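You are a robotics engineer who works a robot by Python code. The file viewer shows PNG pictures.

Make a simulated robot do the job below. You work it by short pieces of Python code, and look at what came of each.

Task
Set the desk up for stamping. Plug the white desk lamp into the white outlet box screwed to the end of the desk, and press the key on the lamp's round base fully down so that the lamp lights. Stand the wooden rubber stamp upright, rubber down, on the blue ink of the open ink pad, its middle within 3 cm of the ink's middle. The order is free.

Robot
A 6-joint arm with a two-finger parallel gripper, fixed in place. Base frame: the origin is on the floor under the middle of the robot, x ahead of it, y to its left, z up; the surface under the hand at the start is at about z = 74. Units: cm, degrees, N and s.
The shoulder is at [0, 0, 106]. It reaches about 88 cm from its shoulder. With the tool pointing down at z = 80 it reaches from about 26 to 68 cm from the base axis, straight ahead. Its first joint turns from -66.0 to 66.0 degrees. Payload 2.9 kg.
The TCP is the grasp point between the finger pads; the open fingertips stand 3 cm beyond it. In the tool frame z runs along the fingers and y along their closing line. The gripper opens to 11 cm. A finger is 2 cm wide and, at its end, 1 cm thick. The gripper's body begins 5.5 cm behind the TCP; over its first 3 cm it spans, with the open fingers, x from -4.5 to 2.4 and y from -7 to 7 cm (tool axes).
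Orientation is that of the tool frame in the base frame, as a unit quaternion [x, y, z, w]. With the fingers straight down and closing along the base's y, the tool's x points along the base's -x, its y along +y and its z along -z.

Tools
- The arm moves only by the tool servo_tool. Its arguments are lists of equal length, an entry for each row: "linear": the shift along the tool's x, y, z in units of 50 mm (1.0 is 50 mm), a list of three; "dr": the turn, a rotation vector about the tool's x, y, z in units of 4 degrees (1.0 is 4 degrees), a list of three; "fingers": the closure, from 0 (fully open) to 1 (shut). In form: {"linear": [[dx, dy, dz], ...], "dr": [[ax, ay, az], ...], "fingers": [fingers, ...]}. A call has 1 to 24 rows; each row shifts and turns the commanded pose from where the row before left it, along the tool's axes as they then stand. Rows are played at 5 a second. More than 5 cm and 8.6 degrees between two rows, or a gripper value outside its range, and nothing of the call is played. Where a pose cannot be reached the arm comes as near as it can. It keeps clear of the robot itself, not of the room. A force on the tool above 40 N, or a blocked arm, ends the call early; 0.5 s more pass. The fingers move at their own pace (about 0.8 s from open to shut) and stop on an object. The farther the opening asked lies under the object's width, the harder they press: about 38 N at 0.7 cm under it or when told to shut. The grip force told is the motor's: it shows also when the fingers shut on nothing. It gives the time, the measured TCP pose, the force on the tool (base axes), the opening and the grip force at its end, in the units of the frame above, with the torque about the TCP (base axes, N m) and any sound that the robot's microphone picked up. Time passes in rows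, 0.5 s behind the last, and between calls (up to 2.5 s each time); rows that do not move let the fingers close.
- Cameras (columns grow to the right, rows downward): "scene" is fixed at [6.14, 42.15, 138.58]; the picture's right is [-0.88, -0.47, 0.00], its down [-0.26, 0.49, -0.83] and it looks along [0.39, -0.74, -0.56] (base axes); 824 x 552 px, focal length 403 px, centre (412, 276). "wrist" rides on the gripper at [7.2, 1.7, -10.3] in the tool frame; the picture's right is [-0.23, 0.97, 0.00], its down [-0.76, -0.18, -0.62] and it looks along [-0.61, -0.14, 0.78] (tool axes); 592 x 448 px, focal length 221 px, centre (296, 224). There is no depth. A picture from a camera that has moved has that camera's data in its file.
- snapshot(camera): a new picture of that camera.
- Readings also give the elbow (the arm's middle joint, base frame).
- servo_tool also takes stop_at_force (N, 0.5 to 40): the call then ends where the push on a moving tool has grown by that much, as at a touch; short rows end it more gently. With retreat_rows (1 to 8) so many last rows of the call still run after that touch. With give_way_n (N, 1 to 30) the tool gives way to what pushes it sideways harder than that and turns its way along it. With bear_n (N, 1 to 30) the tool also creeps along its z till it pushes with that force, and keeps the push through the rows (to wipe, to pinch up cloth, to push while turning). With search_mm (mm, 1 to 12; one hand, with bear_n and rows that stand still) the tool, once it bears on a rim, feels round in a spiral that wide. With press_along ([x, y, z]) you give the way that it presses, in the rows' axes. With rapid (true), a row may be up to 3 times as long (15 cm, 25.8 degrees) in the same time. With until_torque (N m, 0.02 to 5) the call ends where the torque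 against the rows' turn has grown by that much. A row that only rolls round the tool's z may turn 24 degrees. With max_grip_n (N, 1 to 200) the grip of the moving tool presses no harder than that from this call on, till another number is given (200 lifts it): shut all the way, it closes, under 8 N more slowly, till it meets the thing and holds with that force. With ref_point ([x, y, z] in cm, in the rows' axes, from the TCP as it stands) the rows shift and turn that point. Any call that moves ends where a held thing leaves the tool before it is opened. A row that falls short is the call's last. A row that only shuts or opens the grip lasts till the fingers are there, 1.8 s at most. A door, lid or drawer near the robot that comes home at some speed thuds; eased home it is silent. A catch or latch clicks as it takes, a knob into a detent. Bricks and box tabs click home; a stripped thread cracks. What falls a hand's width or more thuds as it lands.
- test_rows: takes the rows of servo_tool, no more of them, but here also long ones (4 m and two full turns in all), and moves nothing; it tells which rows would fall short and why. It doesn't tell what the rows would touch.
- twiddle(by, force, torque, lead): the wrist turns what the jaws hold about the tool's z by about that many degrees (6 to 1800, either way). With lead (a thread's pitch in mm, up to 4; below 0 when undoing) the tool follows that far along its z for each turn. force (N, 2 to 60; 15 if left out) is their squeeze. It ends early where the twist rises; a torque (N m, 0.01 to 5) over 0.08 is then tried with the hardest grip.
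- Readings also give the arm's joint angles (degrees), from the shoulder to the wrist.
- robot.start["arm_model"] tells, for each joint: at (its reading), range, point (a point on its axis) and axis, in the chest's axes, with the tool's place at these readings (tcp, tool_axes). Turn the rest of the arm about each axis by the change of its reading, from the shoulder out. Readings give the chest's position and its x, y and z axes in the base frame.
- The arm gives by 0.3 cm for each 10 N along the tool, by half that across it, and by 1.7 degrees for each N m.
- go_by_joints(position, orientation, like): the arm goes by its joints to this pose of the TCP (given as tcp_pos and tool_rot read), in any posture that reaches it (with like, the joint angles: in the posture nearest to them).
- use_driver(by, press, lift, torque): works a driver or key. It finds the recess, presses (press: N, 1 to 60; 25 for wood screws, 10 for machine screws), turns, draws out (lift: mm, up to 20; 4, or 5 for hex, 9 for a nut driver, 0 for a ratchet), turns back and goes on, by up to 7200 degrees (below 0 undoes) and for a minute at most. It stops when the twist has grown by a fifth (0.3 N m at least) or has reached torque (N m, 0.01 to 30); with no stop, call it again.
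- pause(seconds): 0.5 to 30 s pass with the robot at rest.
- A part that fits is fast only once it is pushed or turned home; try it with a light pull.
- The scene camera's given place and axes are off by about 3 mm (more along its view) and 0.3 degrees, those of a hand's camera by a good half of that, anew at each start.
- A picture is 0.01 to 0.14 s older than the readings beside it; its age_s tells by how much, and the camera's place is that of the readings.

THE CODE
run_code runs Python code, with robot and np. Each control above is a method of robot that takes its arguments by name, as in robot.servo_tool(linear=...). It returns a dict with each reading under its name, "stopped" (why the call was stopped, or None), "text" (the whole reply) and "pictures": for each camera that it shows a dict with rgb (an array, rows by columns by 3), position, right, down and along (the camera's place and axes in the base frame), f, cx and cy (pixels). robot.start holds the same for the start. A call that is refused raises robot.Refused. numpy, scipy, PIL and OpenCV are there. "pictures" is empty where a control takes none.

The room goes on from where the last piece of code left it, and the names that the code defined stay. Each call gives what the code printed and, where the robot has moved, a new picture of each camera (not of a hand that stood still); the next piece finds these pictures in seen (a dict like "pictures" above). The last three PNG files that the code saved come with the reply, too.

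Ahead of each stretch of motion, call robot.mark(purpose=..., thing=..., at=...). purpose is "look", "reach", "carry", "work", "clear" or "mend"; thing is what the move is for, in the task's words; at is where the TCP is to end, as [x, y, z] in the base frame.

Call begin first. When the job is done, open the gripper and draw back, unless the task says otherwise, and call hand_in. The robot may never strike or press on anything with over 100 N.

Request:
begin()

```text
The code runs in /workdir/runs/start0.
time: 0.0
tcp_pos: [35.67, -28.86, 116.35]
tool_rot: [0.0, 1.0, 0.0, 0.0]
force: [-0.2, 0.7, 0.0]
ft_torque: [0.01, 0.0, 0.0]
width: 10.99
grip_force: 0.1
joint angles: [39.0, 18.9, 0.0, 82.8, 0.0, 78.3, -39.0]
elbow: [11.69, -8.99, 139.81]
chest position: [-0.02, -0.03, 105.91]
chest axes: [[1.0, 0.0, 0.0], [0.0, 1.0, 0.0], [0.0, 0.0, 1.0]]
at 0 s; pictures: scene, wrist
```

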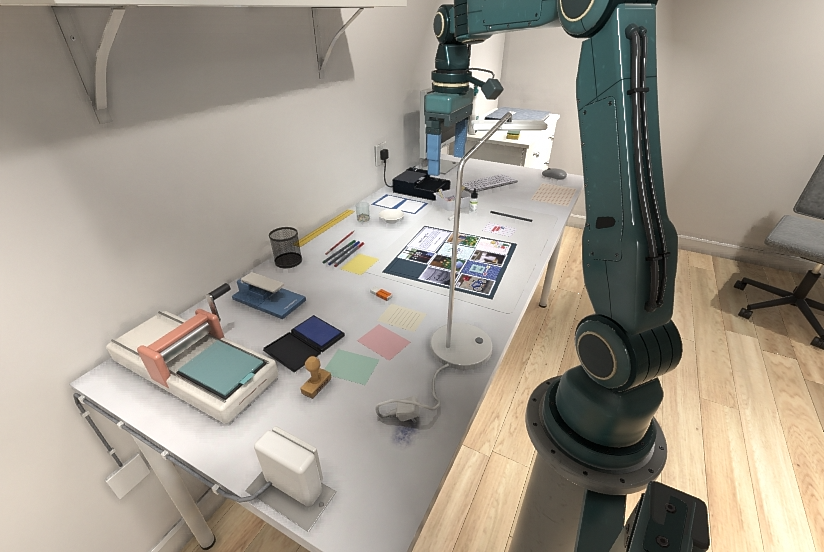

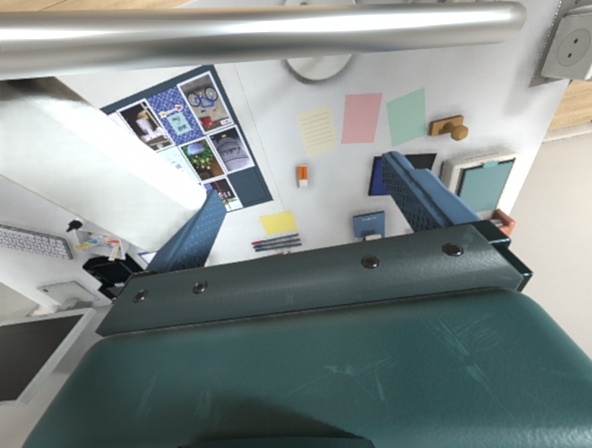

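```python
from PIL import Image
import json
print(robot.start.keys())
print(robot.start['arm_model'])
for k,p in robot.start['pictures'].items():
    print(k,{a:b for a,b in p.items() if a!='rgb'})
def crop(p,box,s,name):
    im=Image.fromarray(p['rgb']).crop(box); im=im.resize((int(im.width*s),int(im.height*s)),Image.LANCZOS); im.save(name)
S0=robot.start['pictures']['scene'];W0=robot.start['pictures']['wrist']
crop(S0,(220,290,520,552),4,'a.png')
crop(S0,(340,60,580,380),3.5,'b.png')
crop(W0,(260,0,592,240),4,'c.png')
```

```text
dict_keys(['stopped', 'text', 'time', 'tcp_pos', 'tool_rot', 'force', 'ft_torque', 'width', 'grip_force', 'joint angles', 'elbow', 'chest position', 'chest axes', 'pictures', 'arm_model'])
{'at': [39.02, 18.9, 0.0, 82.81, -0.01, 78.29, -39.02], 'range': [[-64.0, 64.0], [-84.0, 118.0], [0.0, 0.0], [2.0, 147.0], [-84.0, 84.0], [-115.0, 115.0], [-172.0, 172.0]], 'point': [[0.0, 0.0, -11.9], [0.0, 0.0, 0.0], [2.77, -2.25, 10.42], [11.38, -9.22, 33.8], [31.02, -25.14, 31.53], [35.63, -28.87, 30.3], [35.63, -28.87, 23.7]], 'axis': [[0.0, 0.0, -1.0], [0.6296, 0.7769, 0.0], [0.0, 0.0, 0.0], [0.6296, 0.7769, 0.0], [-0.1576, 0.1277, -0.9792], [0.6295, 0.777, 0.0], [0.0, 0.0, -1.0]], 'slides': [False, False, False, False, False, False, False], 'tcp': [35.63, -28.87, 10.2], 'tool_axes': [[-1.0, 0.0, 0.0], [0.0, 1.0, 0.0], [0.0, 0.0, -1.0]]}
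scene {'position': array([  6.14,  42.15, 138.58]), 'right': array([-0.8844, -0.4666,  0.    ]), 'down': array([-0.2591,  0.4912, -0.8316]), 'along': array([ 0.3881, -0.7355, -0.5553]), 'f': 402.7, 'cx': 412.0, 'cy': 276.0, 'age_s': 0.126}
wrist {'position': array([ 28.44, -27.3 , 126.68]), 'right': array([ 2.267e-01,  9.740e-01, -8.000e-04]), 'down': array([ 0.762 , -0.1768,  0.623 ]), 'along': array([ 0.6066, -0.1418, -0.7822]), 'f': 221.3, 'cx': 296.0, 'cy': 224.0, 'age_s': 0.111}
at 0 s; pictures: a.png, b.png, c.png
```

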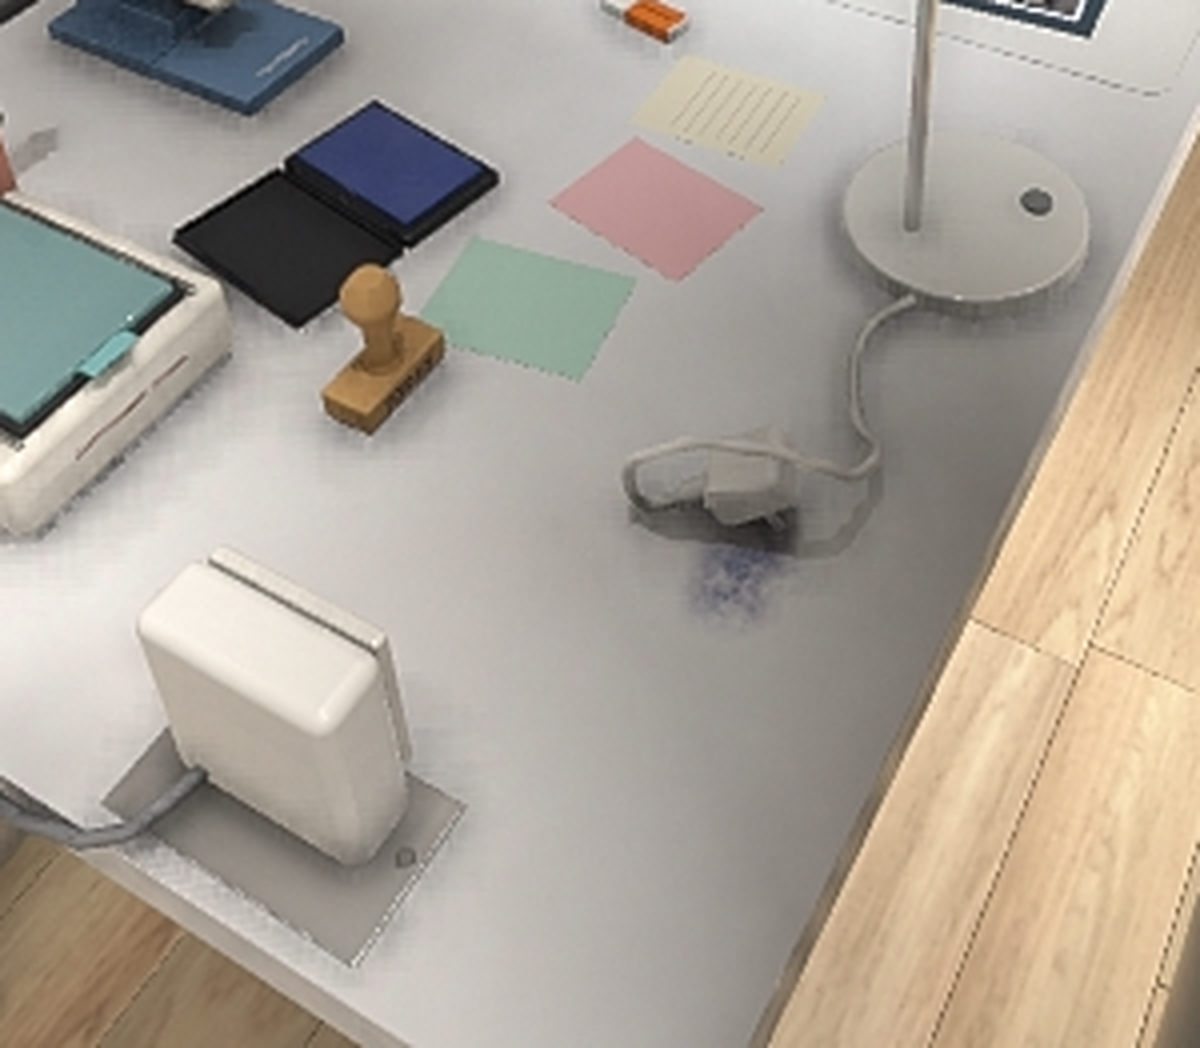

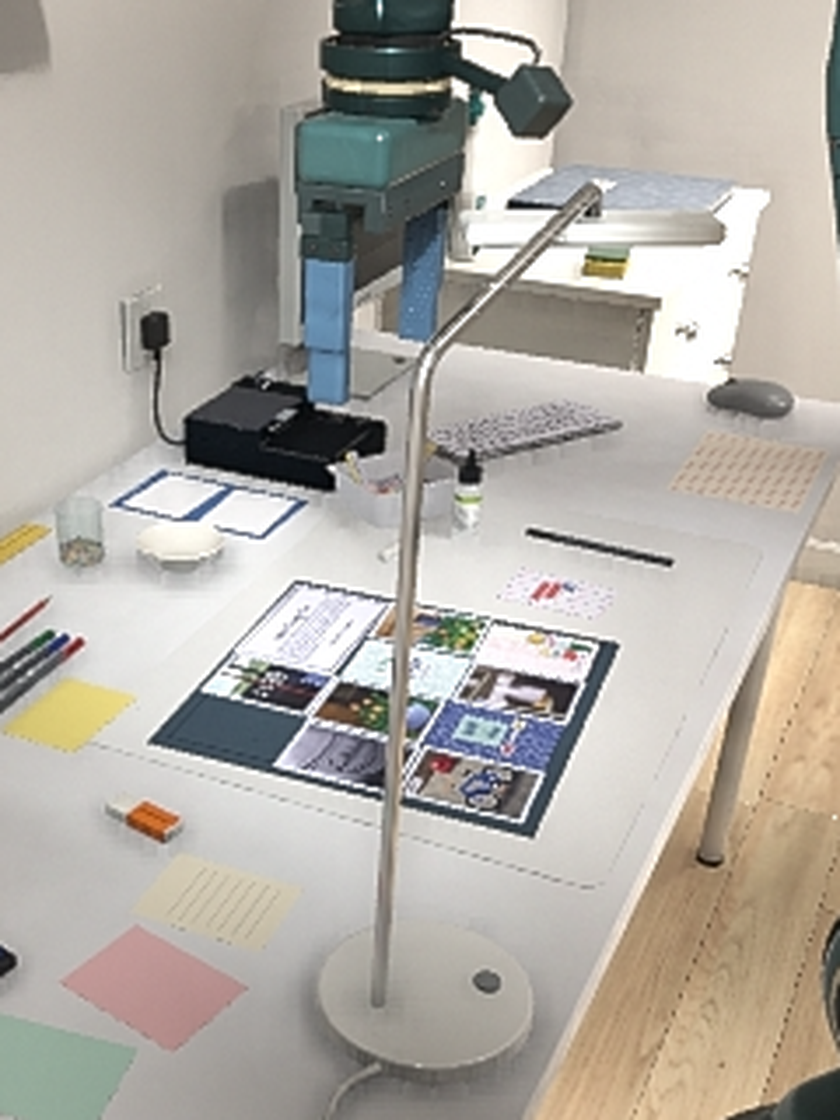

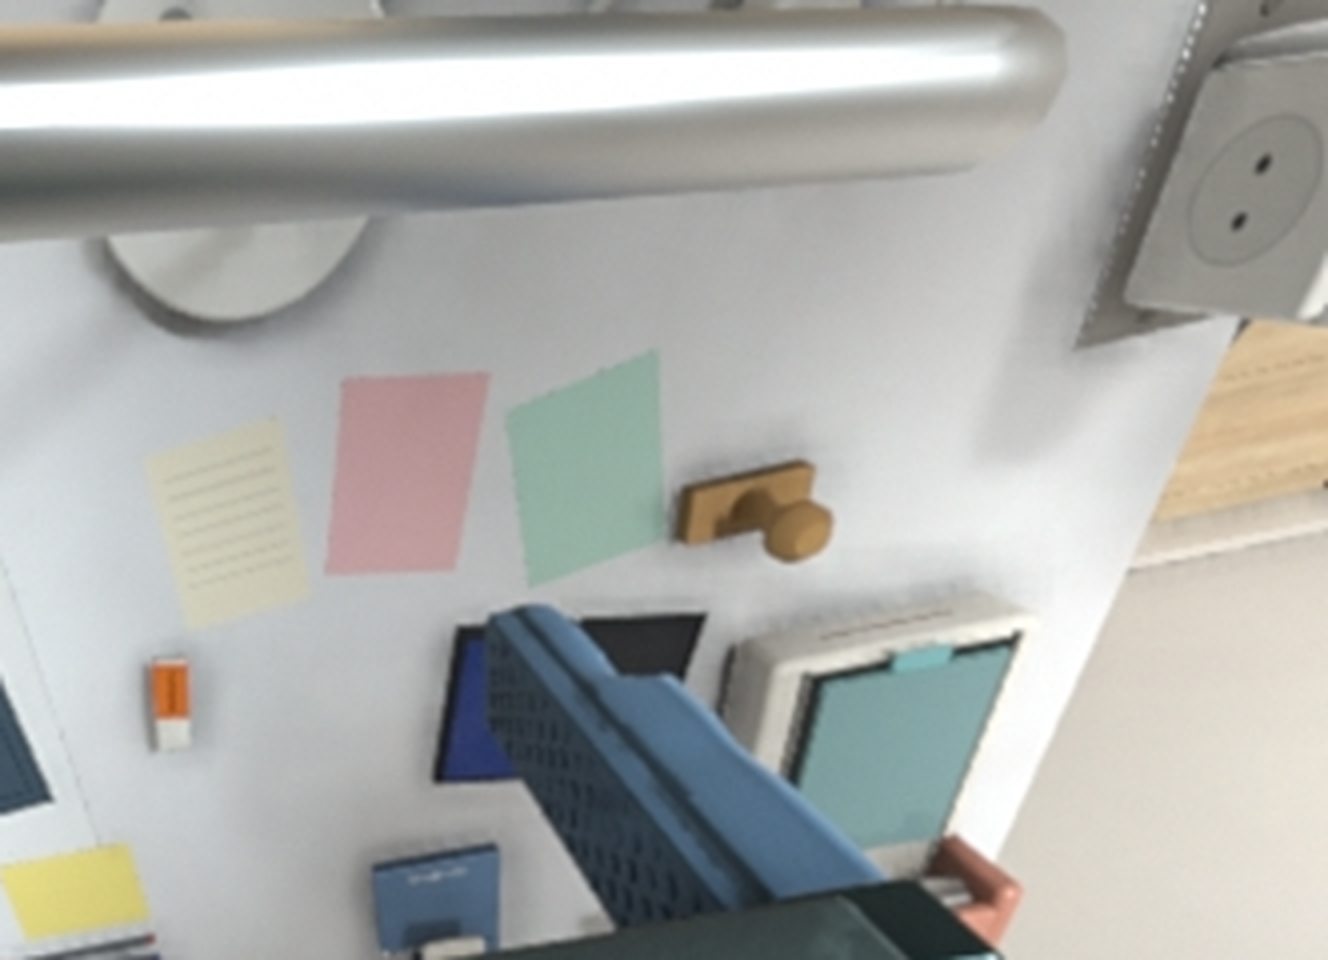

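```python
from scipy.spatial.transform import Rotation as R
np.set_printoptions(precision=2,suppress=True)
def ray(p,u,v):
    d=p['along']+p['right']*(u-p['cx'])/p['f']+p['down']*(v-p['cy'])/p['f']
    return np.array(p['position'],float),d/np.linalg.norm(d)
def onz(p,u,v,z):
    o,d=ray(p,u,v);return o+d*(z-o[2])/d[2]
def proj(p,X):
    d=np.array(X,float)-p['position'];w=d@p['along']
    return np.array([p['cx']+p['f']*(d@p['right'])/w,p['cy']+p['f']*(d@p['down'])/w])
def tri(*obs):
    A=np.zeros((3,3));b=np.zeros(3);rs=[ray(*o) for o in obs]
    for o,d in rs:
        M=np.eye(3)-np.outer(d,d);A+=M;b+=M@o
    X=np.linalg.solve(A,b)
    return X,[round(float(np.linalg.norm(np.cross(X-o,d))),2) for o,d in rs]
sa=lambda x,y:(S0,220+x/4,290+y/4)
sb=lambda x,y:(S0,340+x/3.5,60+y/3.5)
wc=lambda x,y:(W0,260+x/4,y/4)
print('pink',tri(sa(763,209),wc(343,380)),tri(sa(678,281),wc(490,372)),tri(sa(551,203),wc(456,570)),tri(sa(637,138),wc(326,575)))
print('green',tri(sa(636,279),wc(506,412)),tri(sa(579,379),wc(657,350)),tri(sa(474,237),wc(529,586)))
print('stamp knob',tri(sa(370,294),wc(798,531)))
print('ink corner',tri(sa(499,176),wc(458,627)),tri(sa(375,100),wc(435,781)))
print('key',tri(sa(1037,201),wc(175,16)))
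print('eraser',tri(sa(648,15),wc(171,700)))
for n,q,z in [('base',sa(966,217),76),('key',sa(1037,201),76),('pole',sa(912,228),76),('plug',sa(750,485),76),('plate',sa(465,805),74.2),('plate',sa(354,964),74.2),('plate',sa(104,803),74.2),('ink',sa(392,163),75.3)]:
    print(n,onz(*q,z))
print('plate w',onz(*wc(1075,349),74.2))
crop(S0,(360,380,450,450),12,'a.png')
crop(W0,(500,0,592,100),10,'b.png')
crop(W0,(0,0,592,448),2,'c.png')
```

```text
pink (array([ 38.48, -18.93,  73.88]), [0.21, 0.21]) (array([ 39.81, -11.52,  74.06]), [0.22, 0.22]) (array([ 49.63, -13.41,  74.08]), [0.08, 0.08]) (array([ 48.31, -20.85,  73.88]), [0.13, 0.13])
green (array([ 41.95, -10.64,  73.98]), [0.25, 0.25]) (array([40.78, -3.21, 74.04]), [0.25, 0.25]) (array([51.79, -9.11, 73.97]), [0.24, 0.24])
stamp knob (array([49.16,  1.72, 80.56]), [0.3, 0.3])
ink corner (array([ 53.1 , -13.43,  74.59]), [0.23, 0.23]) (array([ 63.63, -15.16,  74.99]), [0.29, 0.29])
key (array([ 23.75, -24.69,  76.21]), [0.48, 0.48])
eraser (array([ 53.9 , -31.41,  74.42]), [0.18, 0.18])
base [ 27.31 -21.63  76.  ]
key [ 24.25 -24.71  76.  ]
pole [ 29.62 -19.42  76.  ]
plug [29.46 -0.24 76.  ]
plate [32.93 17.35 74.2 ]
plate [33.   24.03 74.2 ]
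plate [45.75 24.02 74.2 ]
ink [ 59.1  -10.85  75.3 ]
plate w [45.25 17.26 74.2 ]
at 0 s; pictures: a.png, b.png, c.png
```

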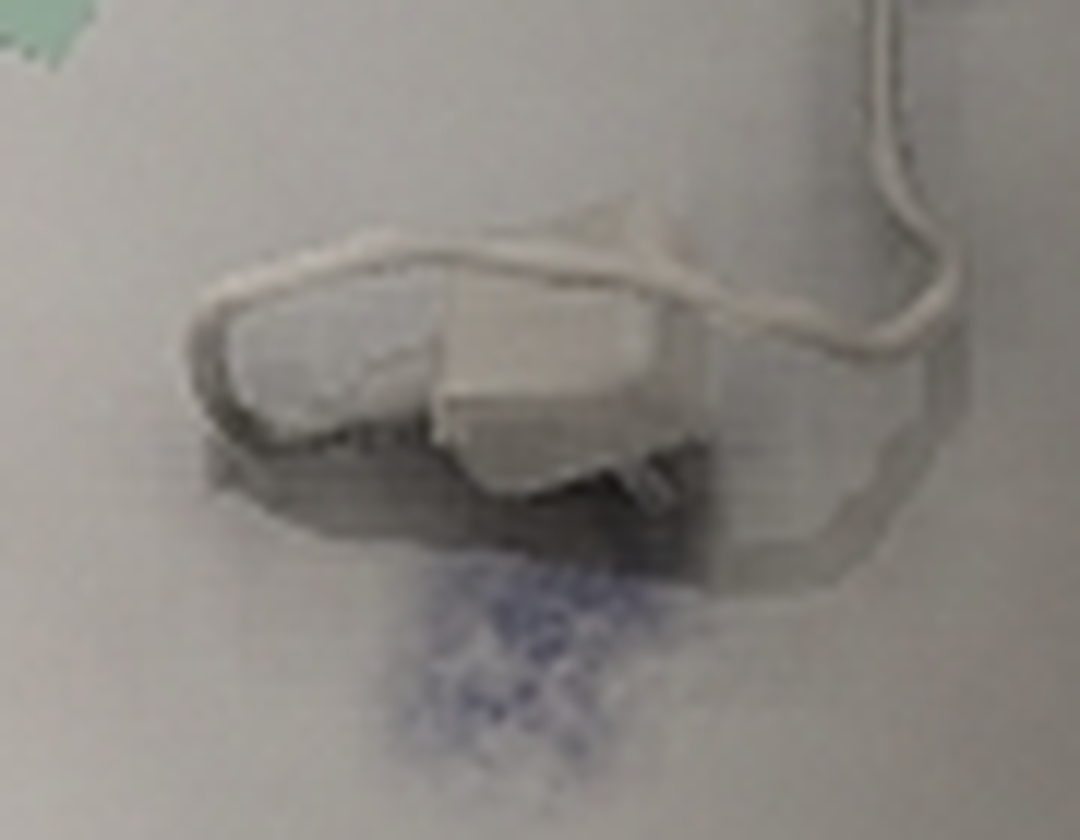

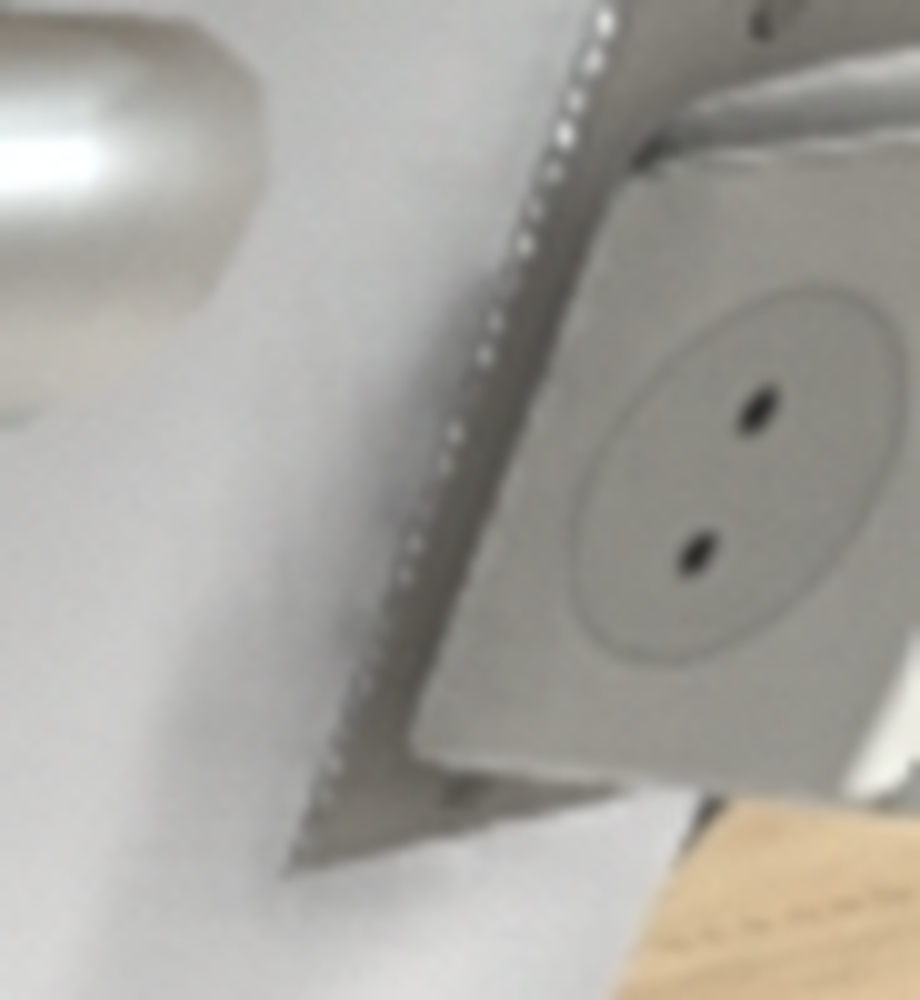

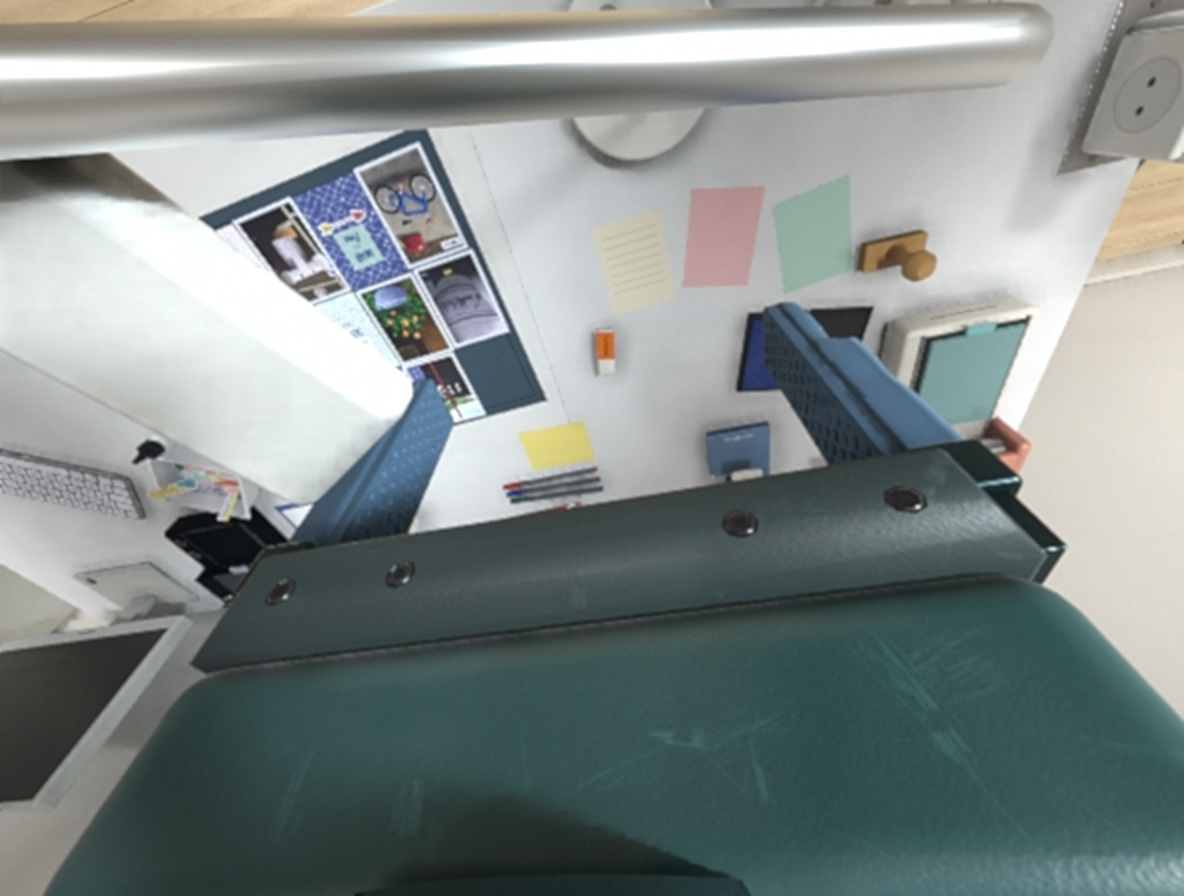

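```python
def onplane(p,u,v,ax,val):
    o,d=ray(p,u,v);return o+d*(val-o[ax])/d[ax]
print('pole top',onplane(*sb(425,358),1,-19.4),tri(sb(425,358),(W0,515,20)))
print('arm end',onplane(*sb(595,188),0,29.4))
for q in [(470,228),(722,228),(595,215)]: print('head',onplane(*sb(*q),1,-37))
print('head end',tri(sb(468,213),(W0,205,188)))
for y in (18,18.5,19):
    print(y,'holes',onplane(W0,500+75.8,41,1,y),onplane(W0,500+69.8,55.4,1,y))
    print('  face top',onplane(*sa(222,547),1,y),onplane(*sa(385,633),1,y),onplane(*sa(411,757),1,y))
    print('  face bottom',onplane(W0,541,75,1,y),onplane(W0,563,17.5,1,y))
sp=lambda x,y:(S0,360+x/12,380+y/12)
for q,z in [((440,400),77),((650,395),77),((650,300),77),((445,275),77),((500,495),74),((700,440),74),((660,505),74.5),((630,205),77),((270,440),75)]:
    print(q,onz(*sp(*q),z))
for q,z in [((323,397),76),((368,417),76),((445,333),76),((370,433),74),((445,355),74),((325,415),74)]:
    print('stamp',q,onz(*sa(*q),z))
for q in [(376,104),(484,172),(407,224),(298,158)]: print('ink',onz(*sa(*q),75.2))
crop(S0,(280,340,350,410),12,'a.png')
crop(S0,(255,305,355,380),10,'b.png')
```

```text
pole top [ 29.45 -19.4  117.4 ] (array([ 29.55, -20.24, 117.08]), [0.21, 0.21])
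arm end [ 29.4  -45.68 120.11]
head [ 33.95 -37.   119.12]
head [ 20.15 -37.   120.63]
head [ 26.91 -37.   120.57]
head end (array([ 31.27, -30.31, 121.4 ]), [0.49, 0.49])
18 holes [38.08 18.   79.09] [40.03 18.   79.12]
  face top [42.41 18.   85.39] [34.55 18.   85.5 ] [34.64 18.   77.29]
  face bottom [43.23 18.   75.07] [34.83 18.   75.1 ]
18.5 holes [38.19 18.5  78.56] [40.16 18.5  78.59]
  face top [41.66 18.5  86.49] [33.96 18.5  86.59] [34.05 18.5  78.56]
  face bottom [43.39 18.5  74.5 ] [34.9  18.5  74.53]
19 holes [38.3  19.   78.04] [40.29 19.   78.07]
  face top [40.91 19.   87.59] [33.37 19.   87.69] [33.46 19.   79.83]
  face bottom [43.55 19.   73.93] [34.97 19.   73.96]
(440, 400) [30.61  1.76 77.  ]
(650, 395) [27.84  0.19 77.  ]
(650, 300) [28.65 -1.37 77.  ]
(445, 275) [31.69 -0.3  77.  ]
(500, 495) [30.1   0.89 74.  ]
(700, 440) [27.8  -1.47 74.  ]
(660, 505) [27.64  0.22 74.5 ]
(630, 205) [29.77 -2.84 77.  ]
(270, 440) [33.38  2.33 75.  ]
stamp (323, 397) [50.51  5.   76.  ]
stamp (368, 417) [47.75  4.94 76.  ]
stamp (445, 333) [47.76 -1.16 76.  ]
stamp (370, 433) [48.35  4.49 74.  ]
stamp (445, 355) [48.16 -1.32 74.  ]
stamp (325, 415) [51.07  4.66 74.  ]
ink [ 63.53 -14.8   75.2 ]
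ink [ 53.92 -12.82  75.2 ]
ink [55.16 -7.26 75.2 ]
ink [64.37 -8.69 75.2 ]
at 0 s; pictures: a.png, b.png
```

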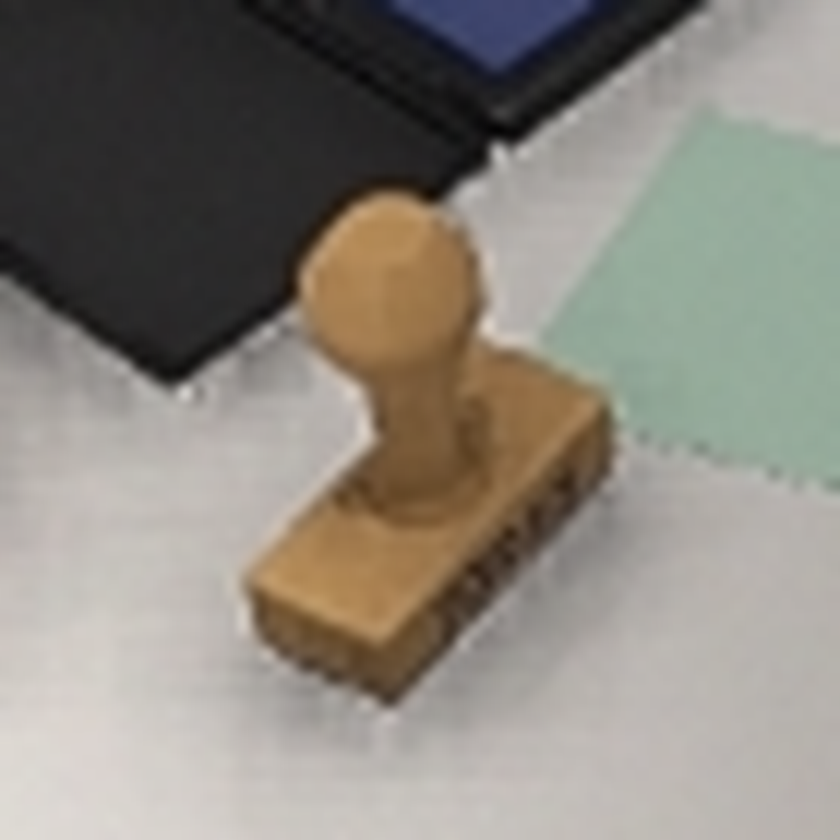

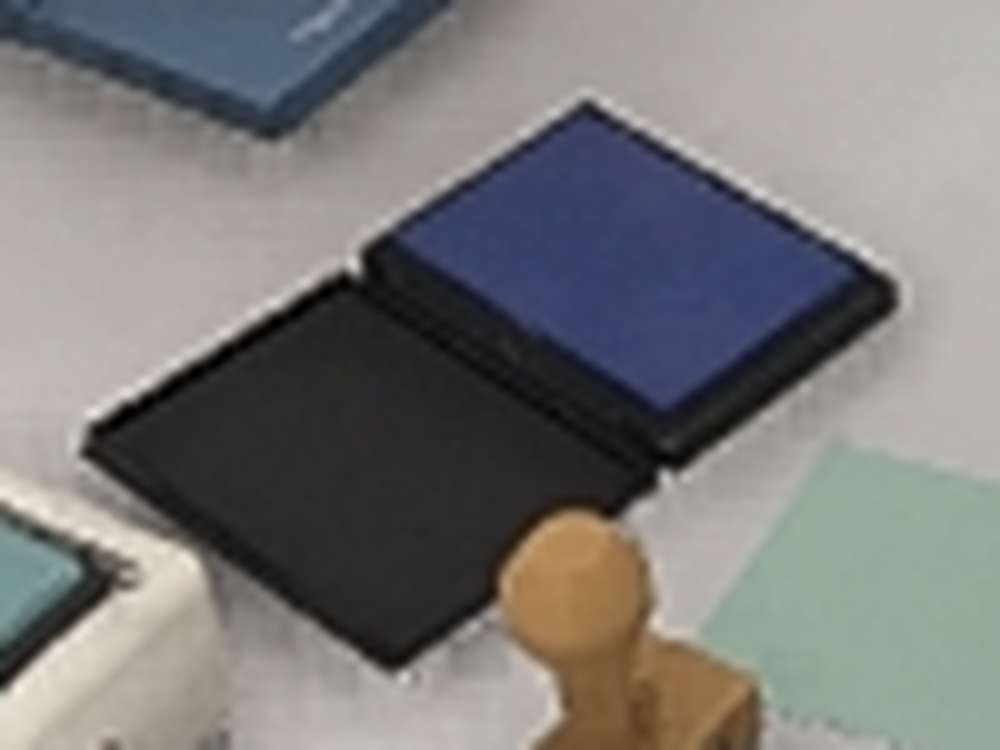

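```python
from scipy.interpolate import PchipInterpolator, CubicSpline
from scipy.spatial.transform import Slerp
from scipy.optimize import least_squares
R0=R.from_quat([0,1,0,0])
def yaw(a): return R.from_euler('z',a,degrees=True)*R0
last=robot.start
def cur(): return np.array(last['tcp_pos'],float),R.from_quat(last['tool_rot'])
cmd=[cur()[0],R0]; fing=0.0
def plan(wps,step=3.0,astep=7.0,ease=True,start=None):
    p0,r0=start or cmd
    P=[np.array(p0,float)]+[np.array(w[0],float) for w in wps]; Q=[r0]+[w[1] for w in wps]
    F=[fing]
    for w in wps: F.append(w[2] if len(w)>2 else F[-1])
    s=[0]
    for i in range(1,len(P)):
        s.append(s[-1]+max(np.linalg.norm(P[i]-P[i-1])/step,np.degrees((Q[i-1].inv()*Q[i]).magnitude())/astep,1e-3))
    s=np.array(s); pi=PchipInterpolator(s,np.array(P)); sl=Slerp(s,R.concatenate(Q))
    n=max(1,int(np.ceil(s[-1])))
    while True:
        w=np.ones(n+(2 if ease and n>1 else 0))
        if ease and n>1:
            w[0]=w[-1]=0.4
            if len(w)>5: w[1]=w[-2]=0.75
        t=np.clip(np.cumsum(w)/w.sum()*s[-1],0,s[-1])
        poses=[(pi(x),sl(x),float(np.interp(x,s,F))) for x in t]
        rows=torows(poses,(p0,r0))
        if max(np.linalg.norm(rows['linear'],axis=1))<0.98 and max(np.linalg.norm(rows['dr'],axis=1))<2.1: return poses,rows
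        n+=1
def torows(poses,start):
    p,r=start;L=[];D=[];F=[]
    for q,rr,f in poses:
        L.append((r.inv().apply(q-p)/5).tolist());D.append((np.degrees((r.inv()*rr).as_rotvec())/4).tolist());F.append(float(f));p,r=q,rr
    return dict(linear=L,dr=D,fingers=F)
def play(poses,rows,**kw):
    global last,cmd,fing
    n=len(poses)
    for i in range(0,n,24):
        last=robot.servo_tool(**{k:v[i:i+24] for k,v in rows.items()},**kw)
        j=min(n,i+24)-1; fing=poses[j][2]
        if last['stopped']:
            cmd=list(cur());break
        cmd=[poses[j][0],poses[j][1]]
    print(last['text']);return last
def go(wps,step=3.0,astep=7.0,ease=True,**kw):
    return play(*plan(wps,step,astep,ease),**kw)
def hold(f,n=1,**kw):
    poses=[(cmd[0],cmd[1],f)]*n
    return play(poses,torows(poses,cmd),**kw)
AM=robot.start['arm_model'];CH=np.array(robot.start['chest position'])
def fk(q):
    T=np.eye(4);pts=[]
    for i in range(7):
        a=np.array(AM['axis'][i]);p=np.array(AM['point'][i])
        pts.append(T[:3,:3]@p+T[:3,3]+CH)
        if np.linalg.norm(a)>0:
            M=np.eye(4);M[:3,:3]=R.from_rotvec(a/np.linalg.norm(a)*np.radians(q[i]-AM['at'][i])).as_matrix();M[:3,3]=p-M[:3,:3]@p;T=T@M
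    return T[:3,:3]@np.array(AM['tcp'])+T[:3,3]+CH,R.from_matrix(T[:3,:3]@np.array(AM['tool_axes']).T),np.array(pts)
IDX=[0,1,3,4,5,6]
def ik(p,r,q0=None):
    q0=np.array(last['joint angles'] if q0 is None else q0,float);rg=np.array(AM['range'])[IDX]
    def f(x):
        q=np.zeros(7);q[IDX]=x;a,b,_=fk(q);return np.r_[a-p,(b*r.inv()).as_rotvec()*30]
    s=least_squares(f,np.clip(q0[IDX],rg[:,0]+.01,rg[:,1]-.01),bounds=(rg[:,0],rg[:,1]));q=np.zeros(7);q[IDX]=s.x
    return q,float(np.linalg.norm(s.fun))
print('desk corner',onz(S0,72,383,74),onz(S0,420,545,74),onz(S0,580,180,74))
wps=[((44,-27.5,116.3),yaw(8),0.0),((49,-14,110),yaw(55),0.15),((49.2,1.8,92),yaw(100),0.35)]
poses,rows=plan(wps)
print(len(poses));print(robot.test_rows(**rows)['text'])
for p,r,f in poses[::2]:
    q,e=ik(p,r);print(p,q,round(e,2),'cam',p+r.apply([7.2,1.7,-10.3]))
```

```text
desk corner [94.82 24.59 74.  ] [17.62 17.93 74.  ] [  20.77 -147.27   74.  ]
20
every row is in reach
[ 37.07 -28.81 116.35] [ 37.82  20.63   0.    79.8   -0.01  79.57 -38.91] 0.0 cam [ 29.83 -27.25 126.65]
[ 42.53 -28.03 116.32] [ 33.35  27.5    0.    69.12  -0.02  83.38 -39.19] 0.0 cam [ 35.2  -27.07 126.62]
[ 45.41 -26.19 115.99] [ 29.94  30.27   0.    65.16  -0.02  84.57 -46.03] 0.0 cam [ 38.02 -26.56 126.29]
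[ 47.32 -22.48 114.52] [ 25.38  30.26   0.    67.86  -0.01  81.88 -54.87] 0.0 cam [ 40.21 -24.55 124.82]
[ 48.56 -17.89 112.28] [ 20.19  29.5    0.    73.25  -0.01  77.25 -63.09] 0.0 cam [ 42.13 -21.54 122.58]
[ 49.01 -13.63 109.75] [ 15.51  28.78   0.    79.12  -0.01  72.1  -71.55] 0.0 cam [ 43.58 -18.65 120.05]
[ 49.09  -9.82 106.64] [ 11.28  28.87   0.    84.86  -0.01  66.27 -78.11] 0.0 cam [ 44.7  -15.77 116.94]
[ 49.15  -6.03 102.61] [  6.95  30.46   0.    90.07  -0.    59.47 -84.58] 0.0 cam [ 45.95 -12.69 112.91]
[49.19 -2.25 97.82] [  2.58  33.71   0.    94.21  -0.    52.08 -90.99] 0.0 cam [ 47.29  -9.4  108.12]
[49.2   1.05 93.13] [ -1.25  37.97   0.    96.52  -0.    45.51 -96.59] 0.0 cam [ 48.5   -6.32 103.43]
at 0 s; pictures: scene, wrist
```

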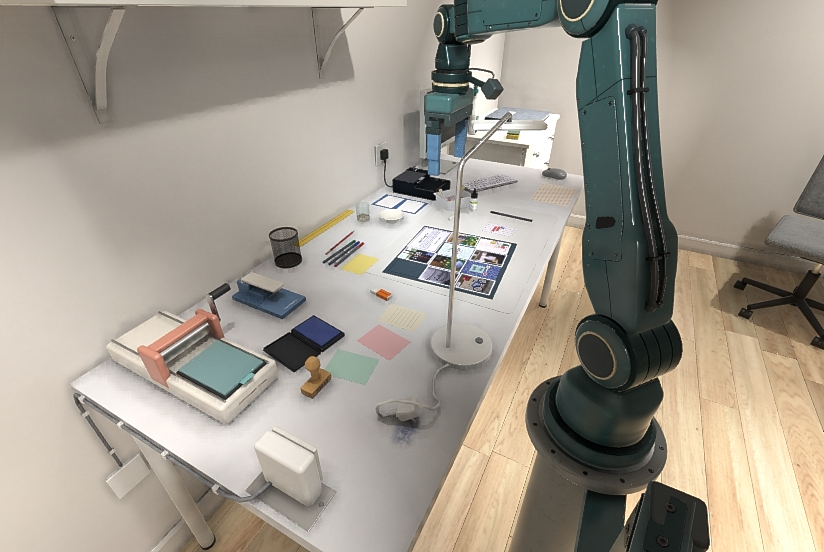

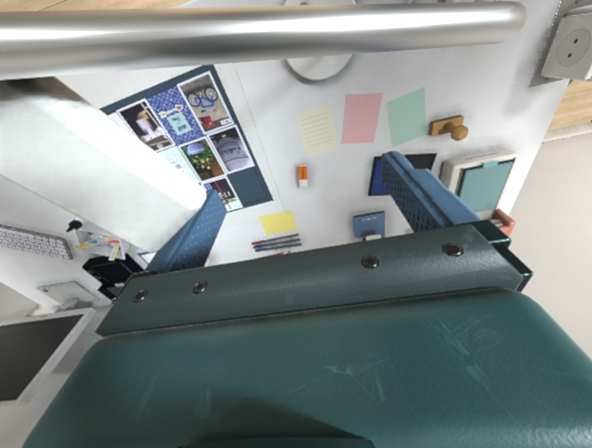

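```python
robot.mark(purpose='reach',thing='wooden rubber stamp',at=[49.2,1.8,81.5])
play(poses,rows)
W1=last['pictures'].get('wrist') or robot.snapshot(camera='wrist')['pictures']['wrist']
crop(W1,(0,0,592,300),2.5,'a.png')
```

```text
time: 4.5
tcp_pos: [49.06, 2.06, 91.73]
tool_rot: [0.765, -0.644, 0.0, 0.002]
force: [-0.1, 0.1, 0.2]
ft_torque: [0.01, 0.0, 0.03]
width: 7.32
grip_force: 0.0
joint angles: [-2.4, 39.3, 0.0, 97.3, 0.2, 43.5, -97.4]
elbow: [25.63, 1.1, 132.45]
joints allow a turn about the tool's z of: [270.0, -70.0]
chest position: [-0.02, -0.03, 105.91]
chest axes: [[1.0, 0.0, 0.0], [0.0, 1.0, 0.0], [0.0, 0.0, 1.0]]
at 5 s; pictures: scene, wrist, a.png
```

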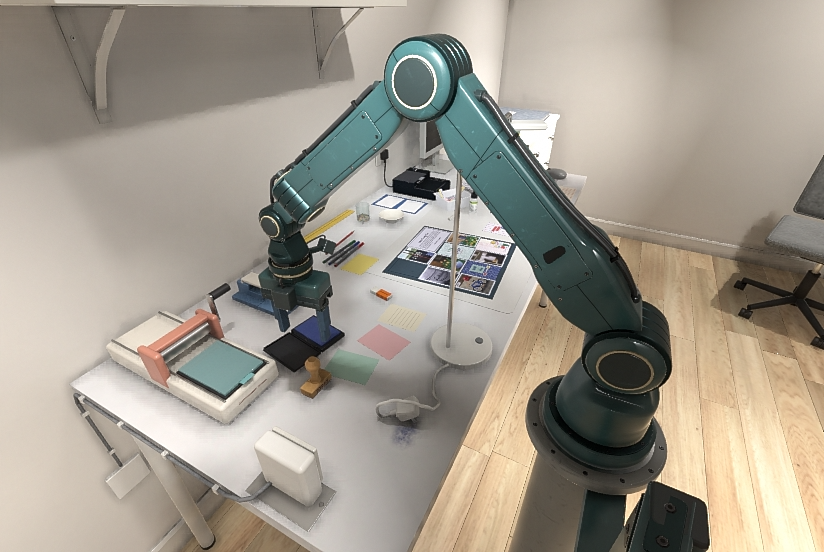

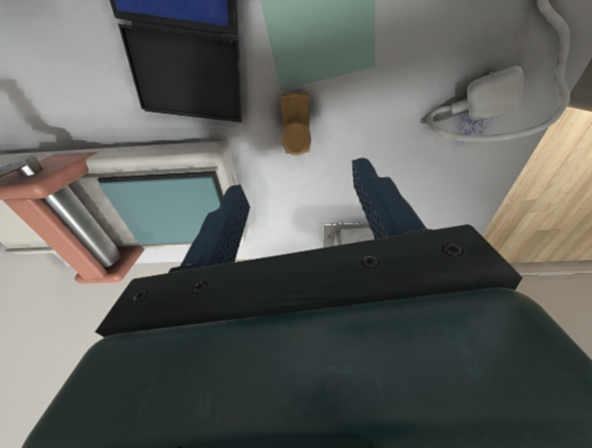

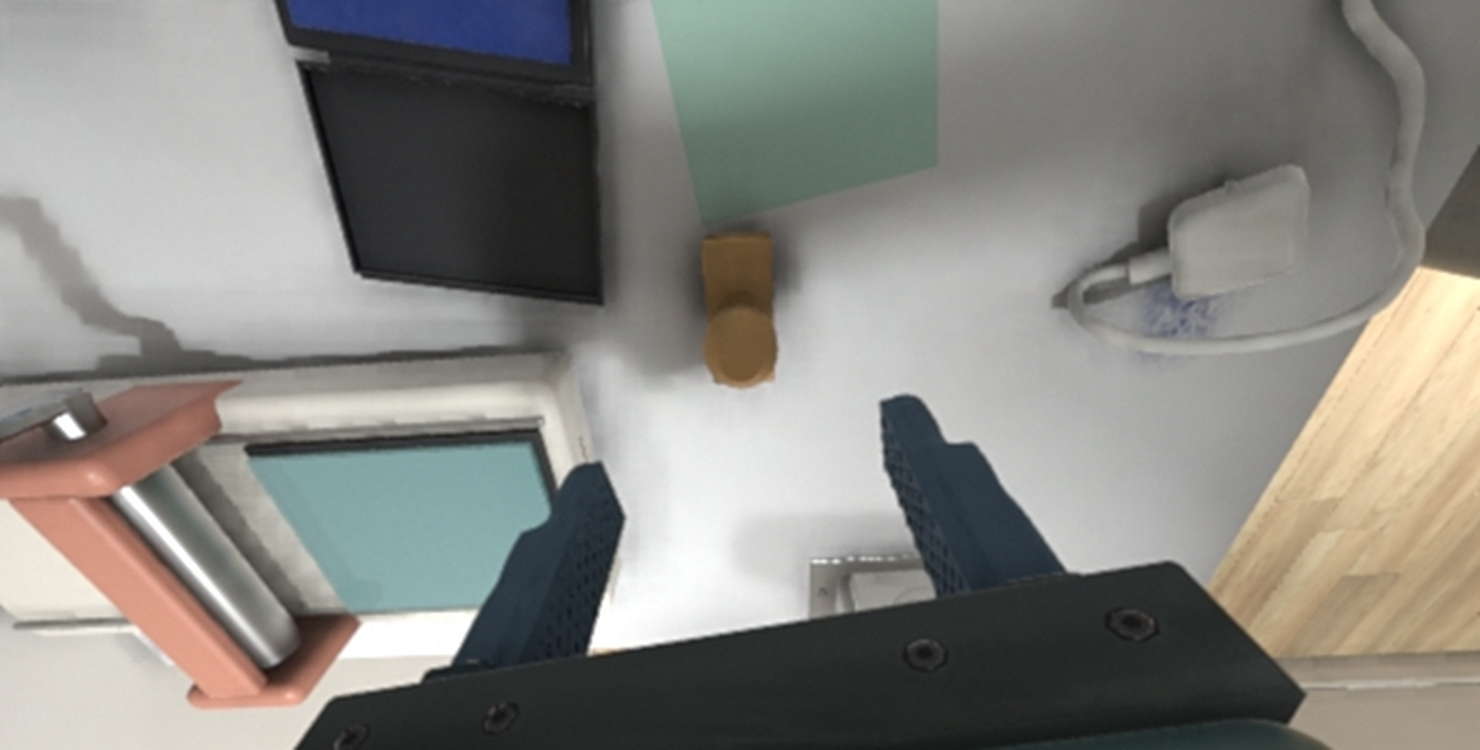

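```python
r=robot.snapshot(camera='wrist');print(r['text'],r.keys())
def avg(cam,n=6):
    ps=[robot.snapshot(camera=cam)['pictures'][cam] for i in range(n)]
    p=dict(ps[-1]);p['rgb']=np.mean([q['rgb'] for q in ps],axis=0).round().astype(np.uint8);return p
def cropc(p,box,s,name,lo=1,hi=99.5):
    a=p['rgb'][box[1]:box[3],box[0]:box[2]].astype(float);l,h=np.percentile(a,lo),np.percentile(a,hi)
    im=Image.fromarray((np.clip((a-l)/(h-l),0,1)*255).astype(np.uint8));im.resize((int(im.width*s),int(im.height*s)),Image.BICUBIC).save(name)
print(W1['position'],seen['wrist']['position'])
W1=avg('wrist',3);S1=avg('scene',3);print(W1['position'],cmd[0]+cmd[1].apply([7.2,1.7,-10.3]))
w1=lambda x,y:(W1,x/2.5,y/2.5)
print('knob',tri(sa(370,294),wc(798,531),w1(741,346)))
print('green',tri(sa(579,379),wc(657,350),w1(938,164)))
print('stamp corner',tri(sa(445,333),w1(772,234)),onz(*w1(703,238),76))
print('ink',tri(sa(407,224),w1(570,66)),tri(sa(298,158),w1(294,24)))
cropc(W1,(410,30,580,160),7,'a.png')
cropc(S1,(365,385,445,440),14,'b.png')
```

```text
taken dict_keys(['stopped', 'text', 'taken', 'pictures'])
[ 48.64  -5.42 102.23] [ 48.64  -5.42 102.23]
[ 48.64  -5.42 102.23] [ 48.78  -5.59 102.3 ]
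knob (array([49.12,  1.57, 80.51]), [0.4, 0.25, 0.26])
green (array([40.7 , -3.35, 74.12]), [0.37, 0.19, 0.25])
stamp corner (array([47.75, -1.51, 75.71]), [0.25, 0.25]) [50.42 -1.74 76.  ]
ink (array([54.9 , -7.25, 75.32]), [0.18, 0.18]) (array([64.61, -9.04, 74.78]), [0.13, 0.13])
at 5 s; pictures: a.png, b.png
```

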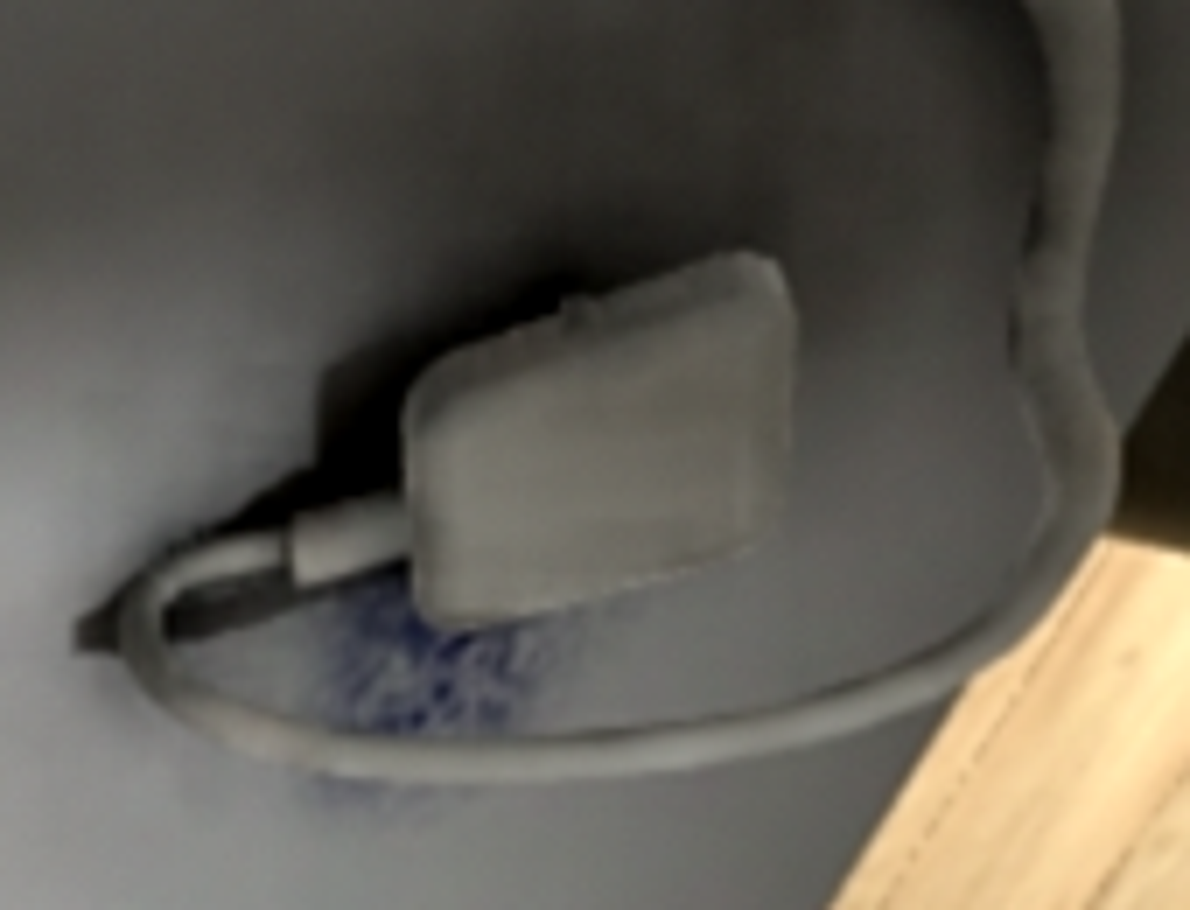

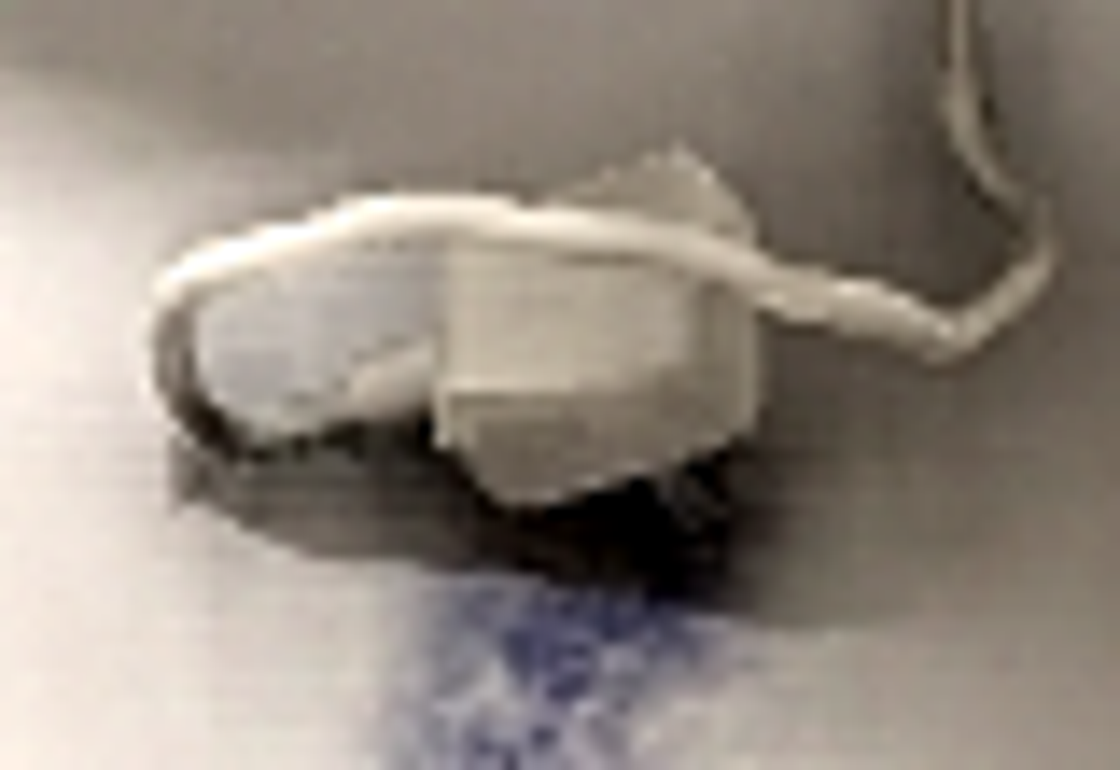

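```python
go([((49.2,1.5,81.2),yaw(100),0.45)],step=2.5)
W2=avg('wrist',3)
cropc(W2,(400,0,592,200),5,'a.png')
print(proj(W2,[49.12,1.6,80.5]))
```

```text
time: 6.3
tcp_pos: [49.27, 1.53, 81.03]
tool_rot: [0.767, -0.641, -0.001, 0.002]
force: [0.0, -0.2, 0.4]
ft_torque: [-0.01, 0.02, -0.01]
width: 6.1
grip_force: 0.0
joint angles: [-1.8, 51.9, 0.0, 97.0, 0.1, 31.3, -98.4]
elbow: [30.77, 0.74, 126.48]
joints allow a turn about the tool's z of: [270.0, -70.0]
chest position: [-0.02, -0.03, 105.91]
chest axes: [[1.0, 0.0, 0.0], [0.0, 1.0, 0.0], [0.0, 0.0, 1.0]]
[299.31 206.48]
at 6 s; pictures: scene, wrist, a.png
```

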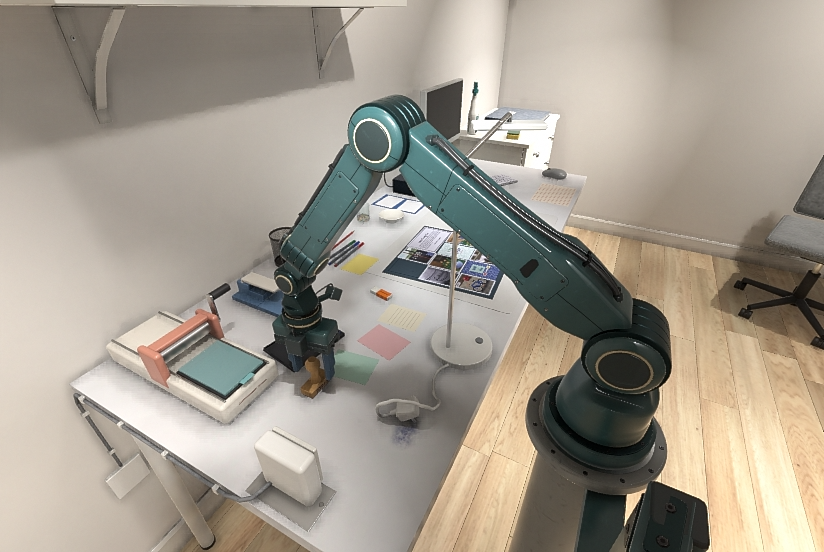

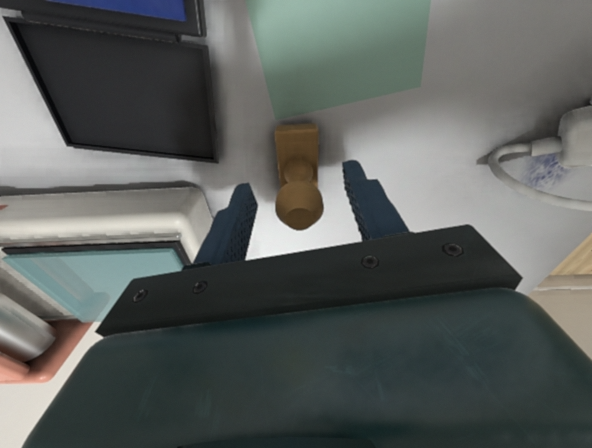

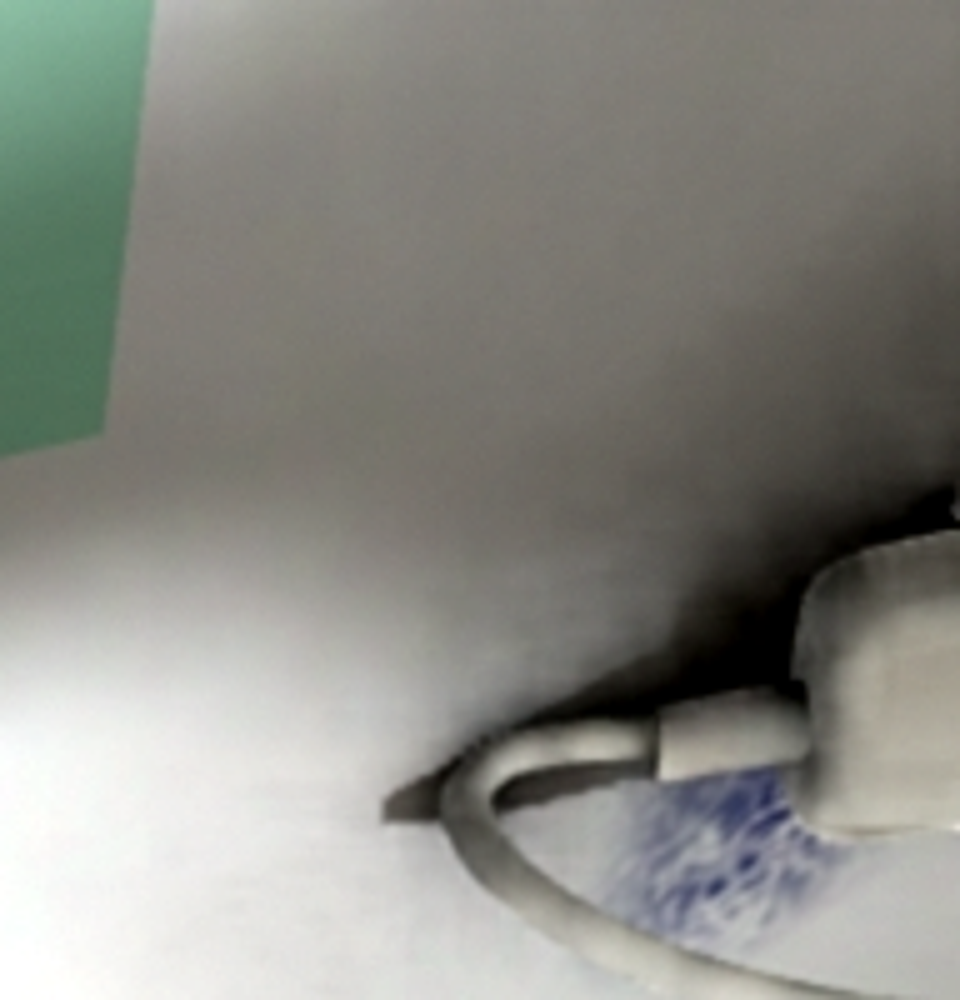

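```python
hold(1.0,1,max_grip_n=25)
W3=avg('wrist',2);cropc(W3,(220,90,380,270),5,'a.png')
```

```text
time: 8.1
tcp_pos: [49.28, 1.52, 81.01]
tool_rot: [0.767, -0.641, 0.0, -0.001]
force: [0.7, 0.0, 0.0]
mean force: [0.08, -0.02, 0.05]
ft_torque: [0.03, -0.02, -0.01]
width: 2.79
grip_force: 22.4
joint angles: [-1.7, 51.8, 0.0, 97.4, -0.1, 30.7, -98.4]
elbow: [30.56, 1.24, 126.53]
joints allow a turn about the tool's z of: [270.0, -70.0]
chest position: [-0.02, -0.03, 105.91]
chest axes: [[1.0, 0.0, 0.0], [0.0, 1.0, 0.0], [0.0, 0.0, 1.0]]
at 8 s; pictures: scene, wrist, a.png
```

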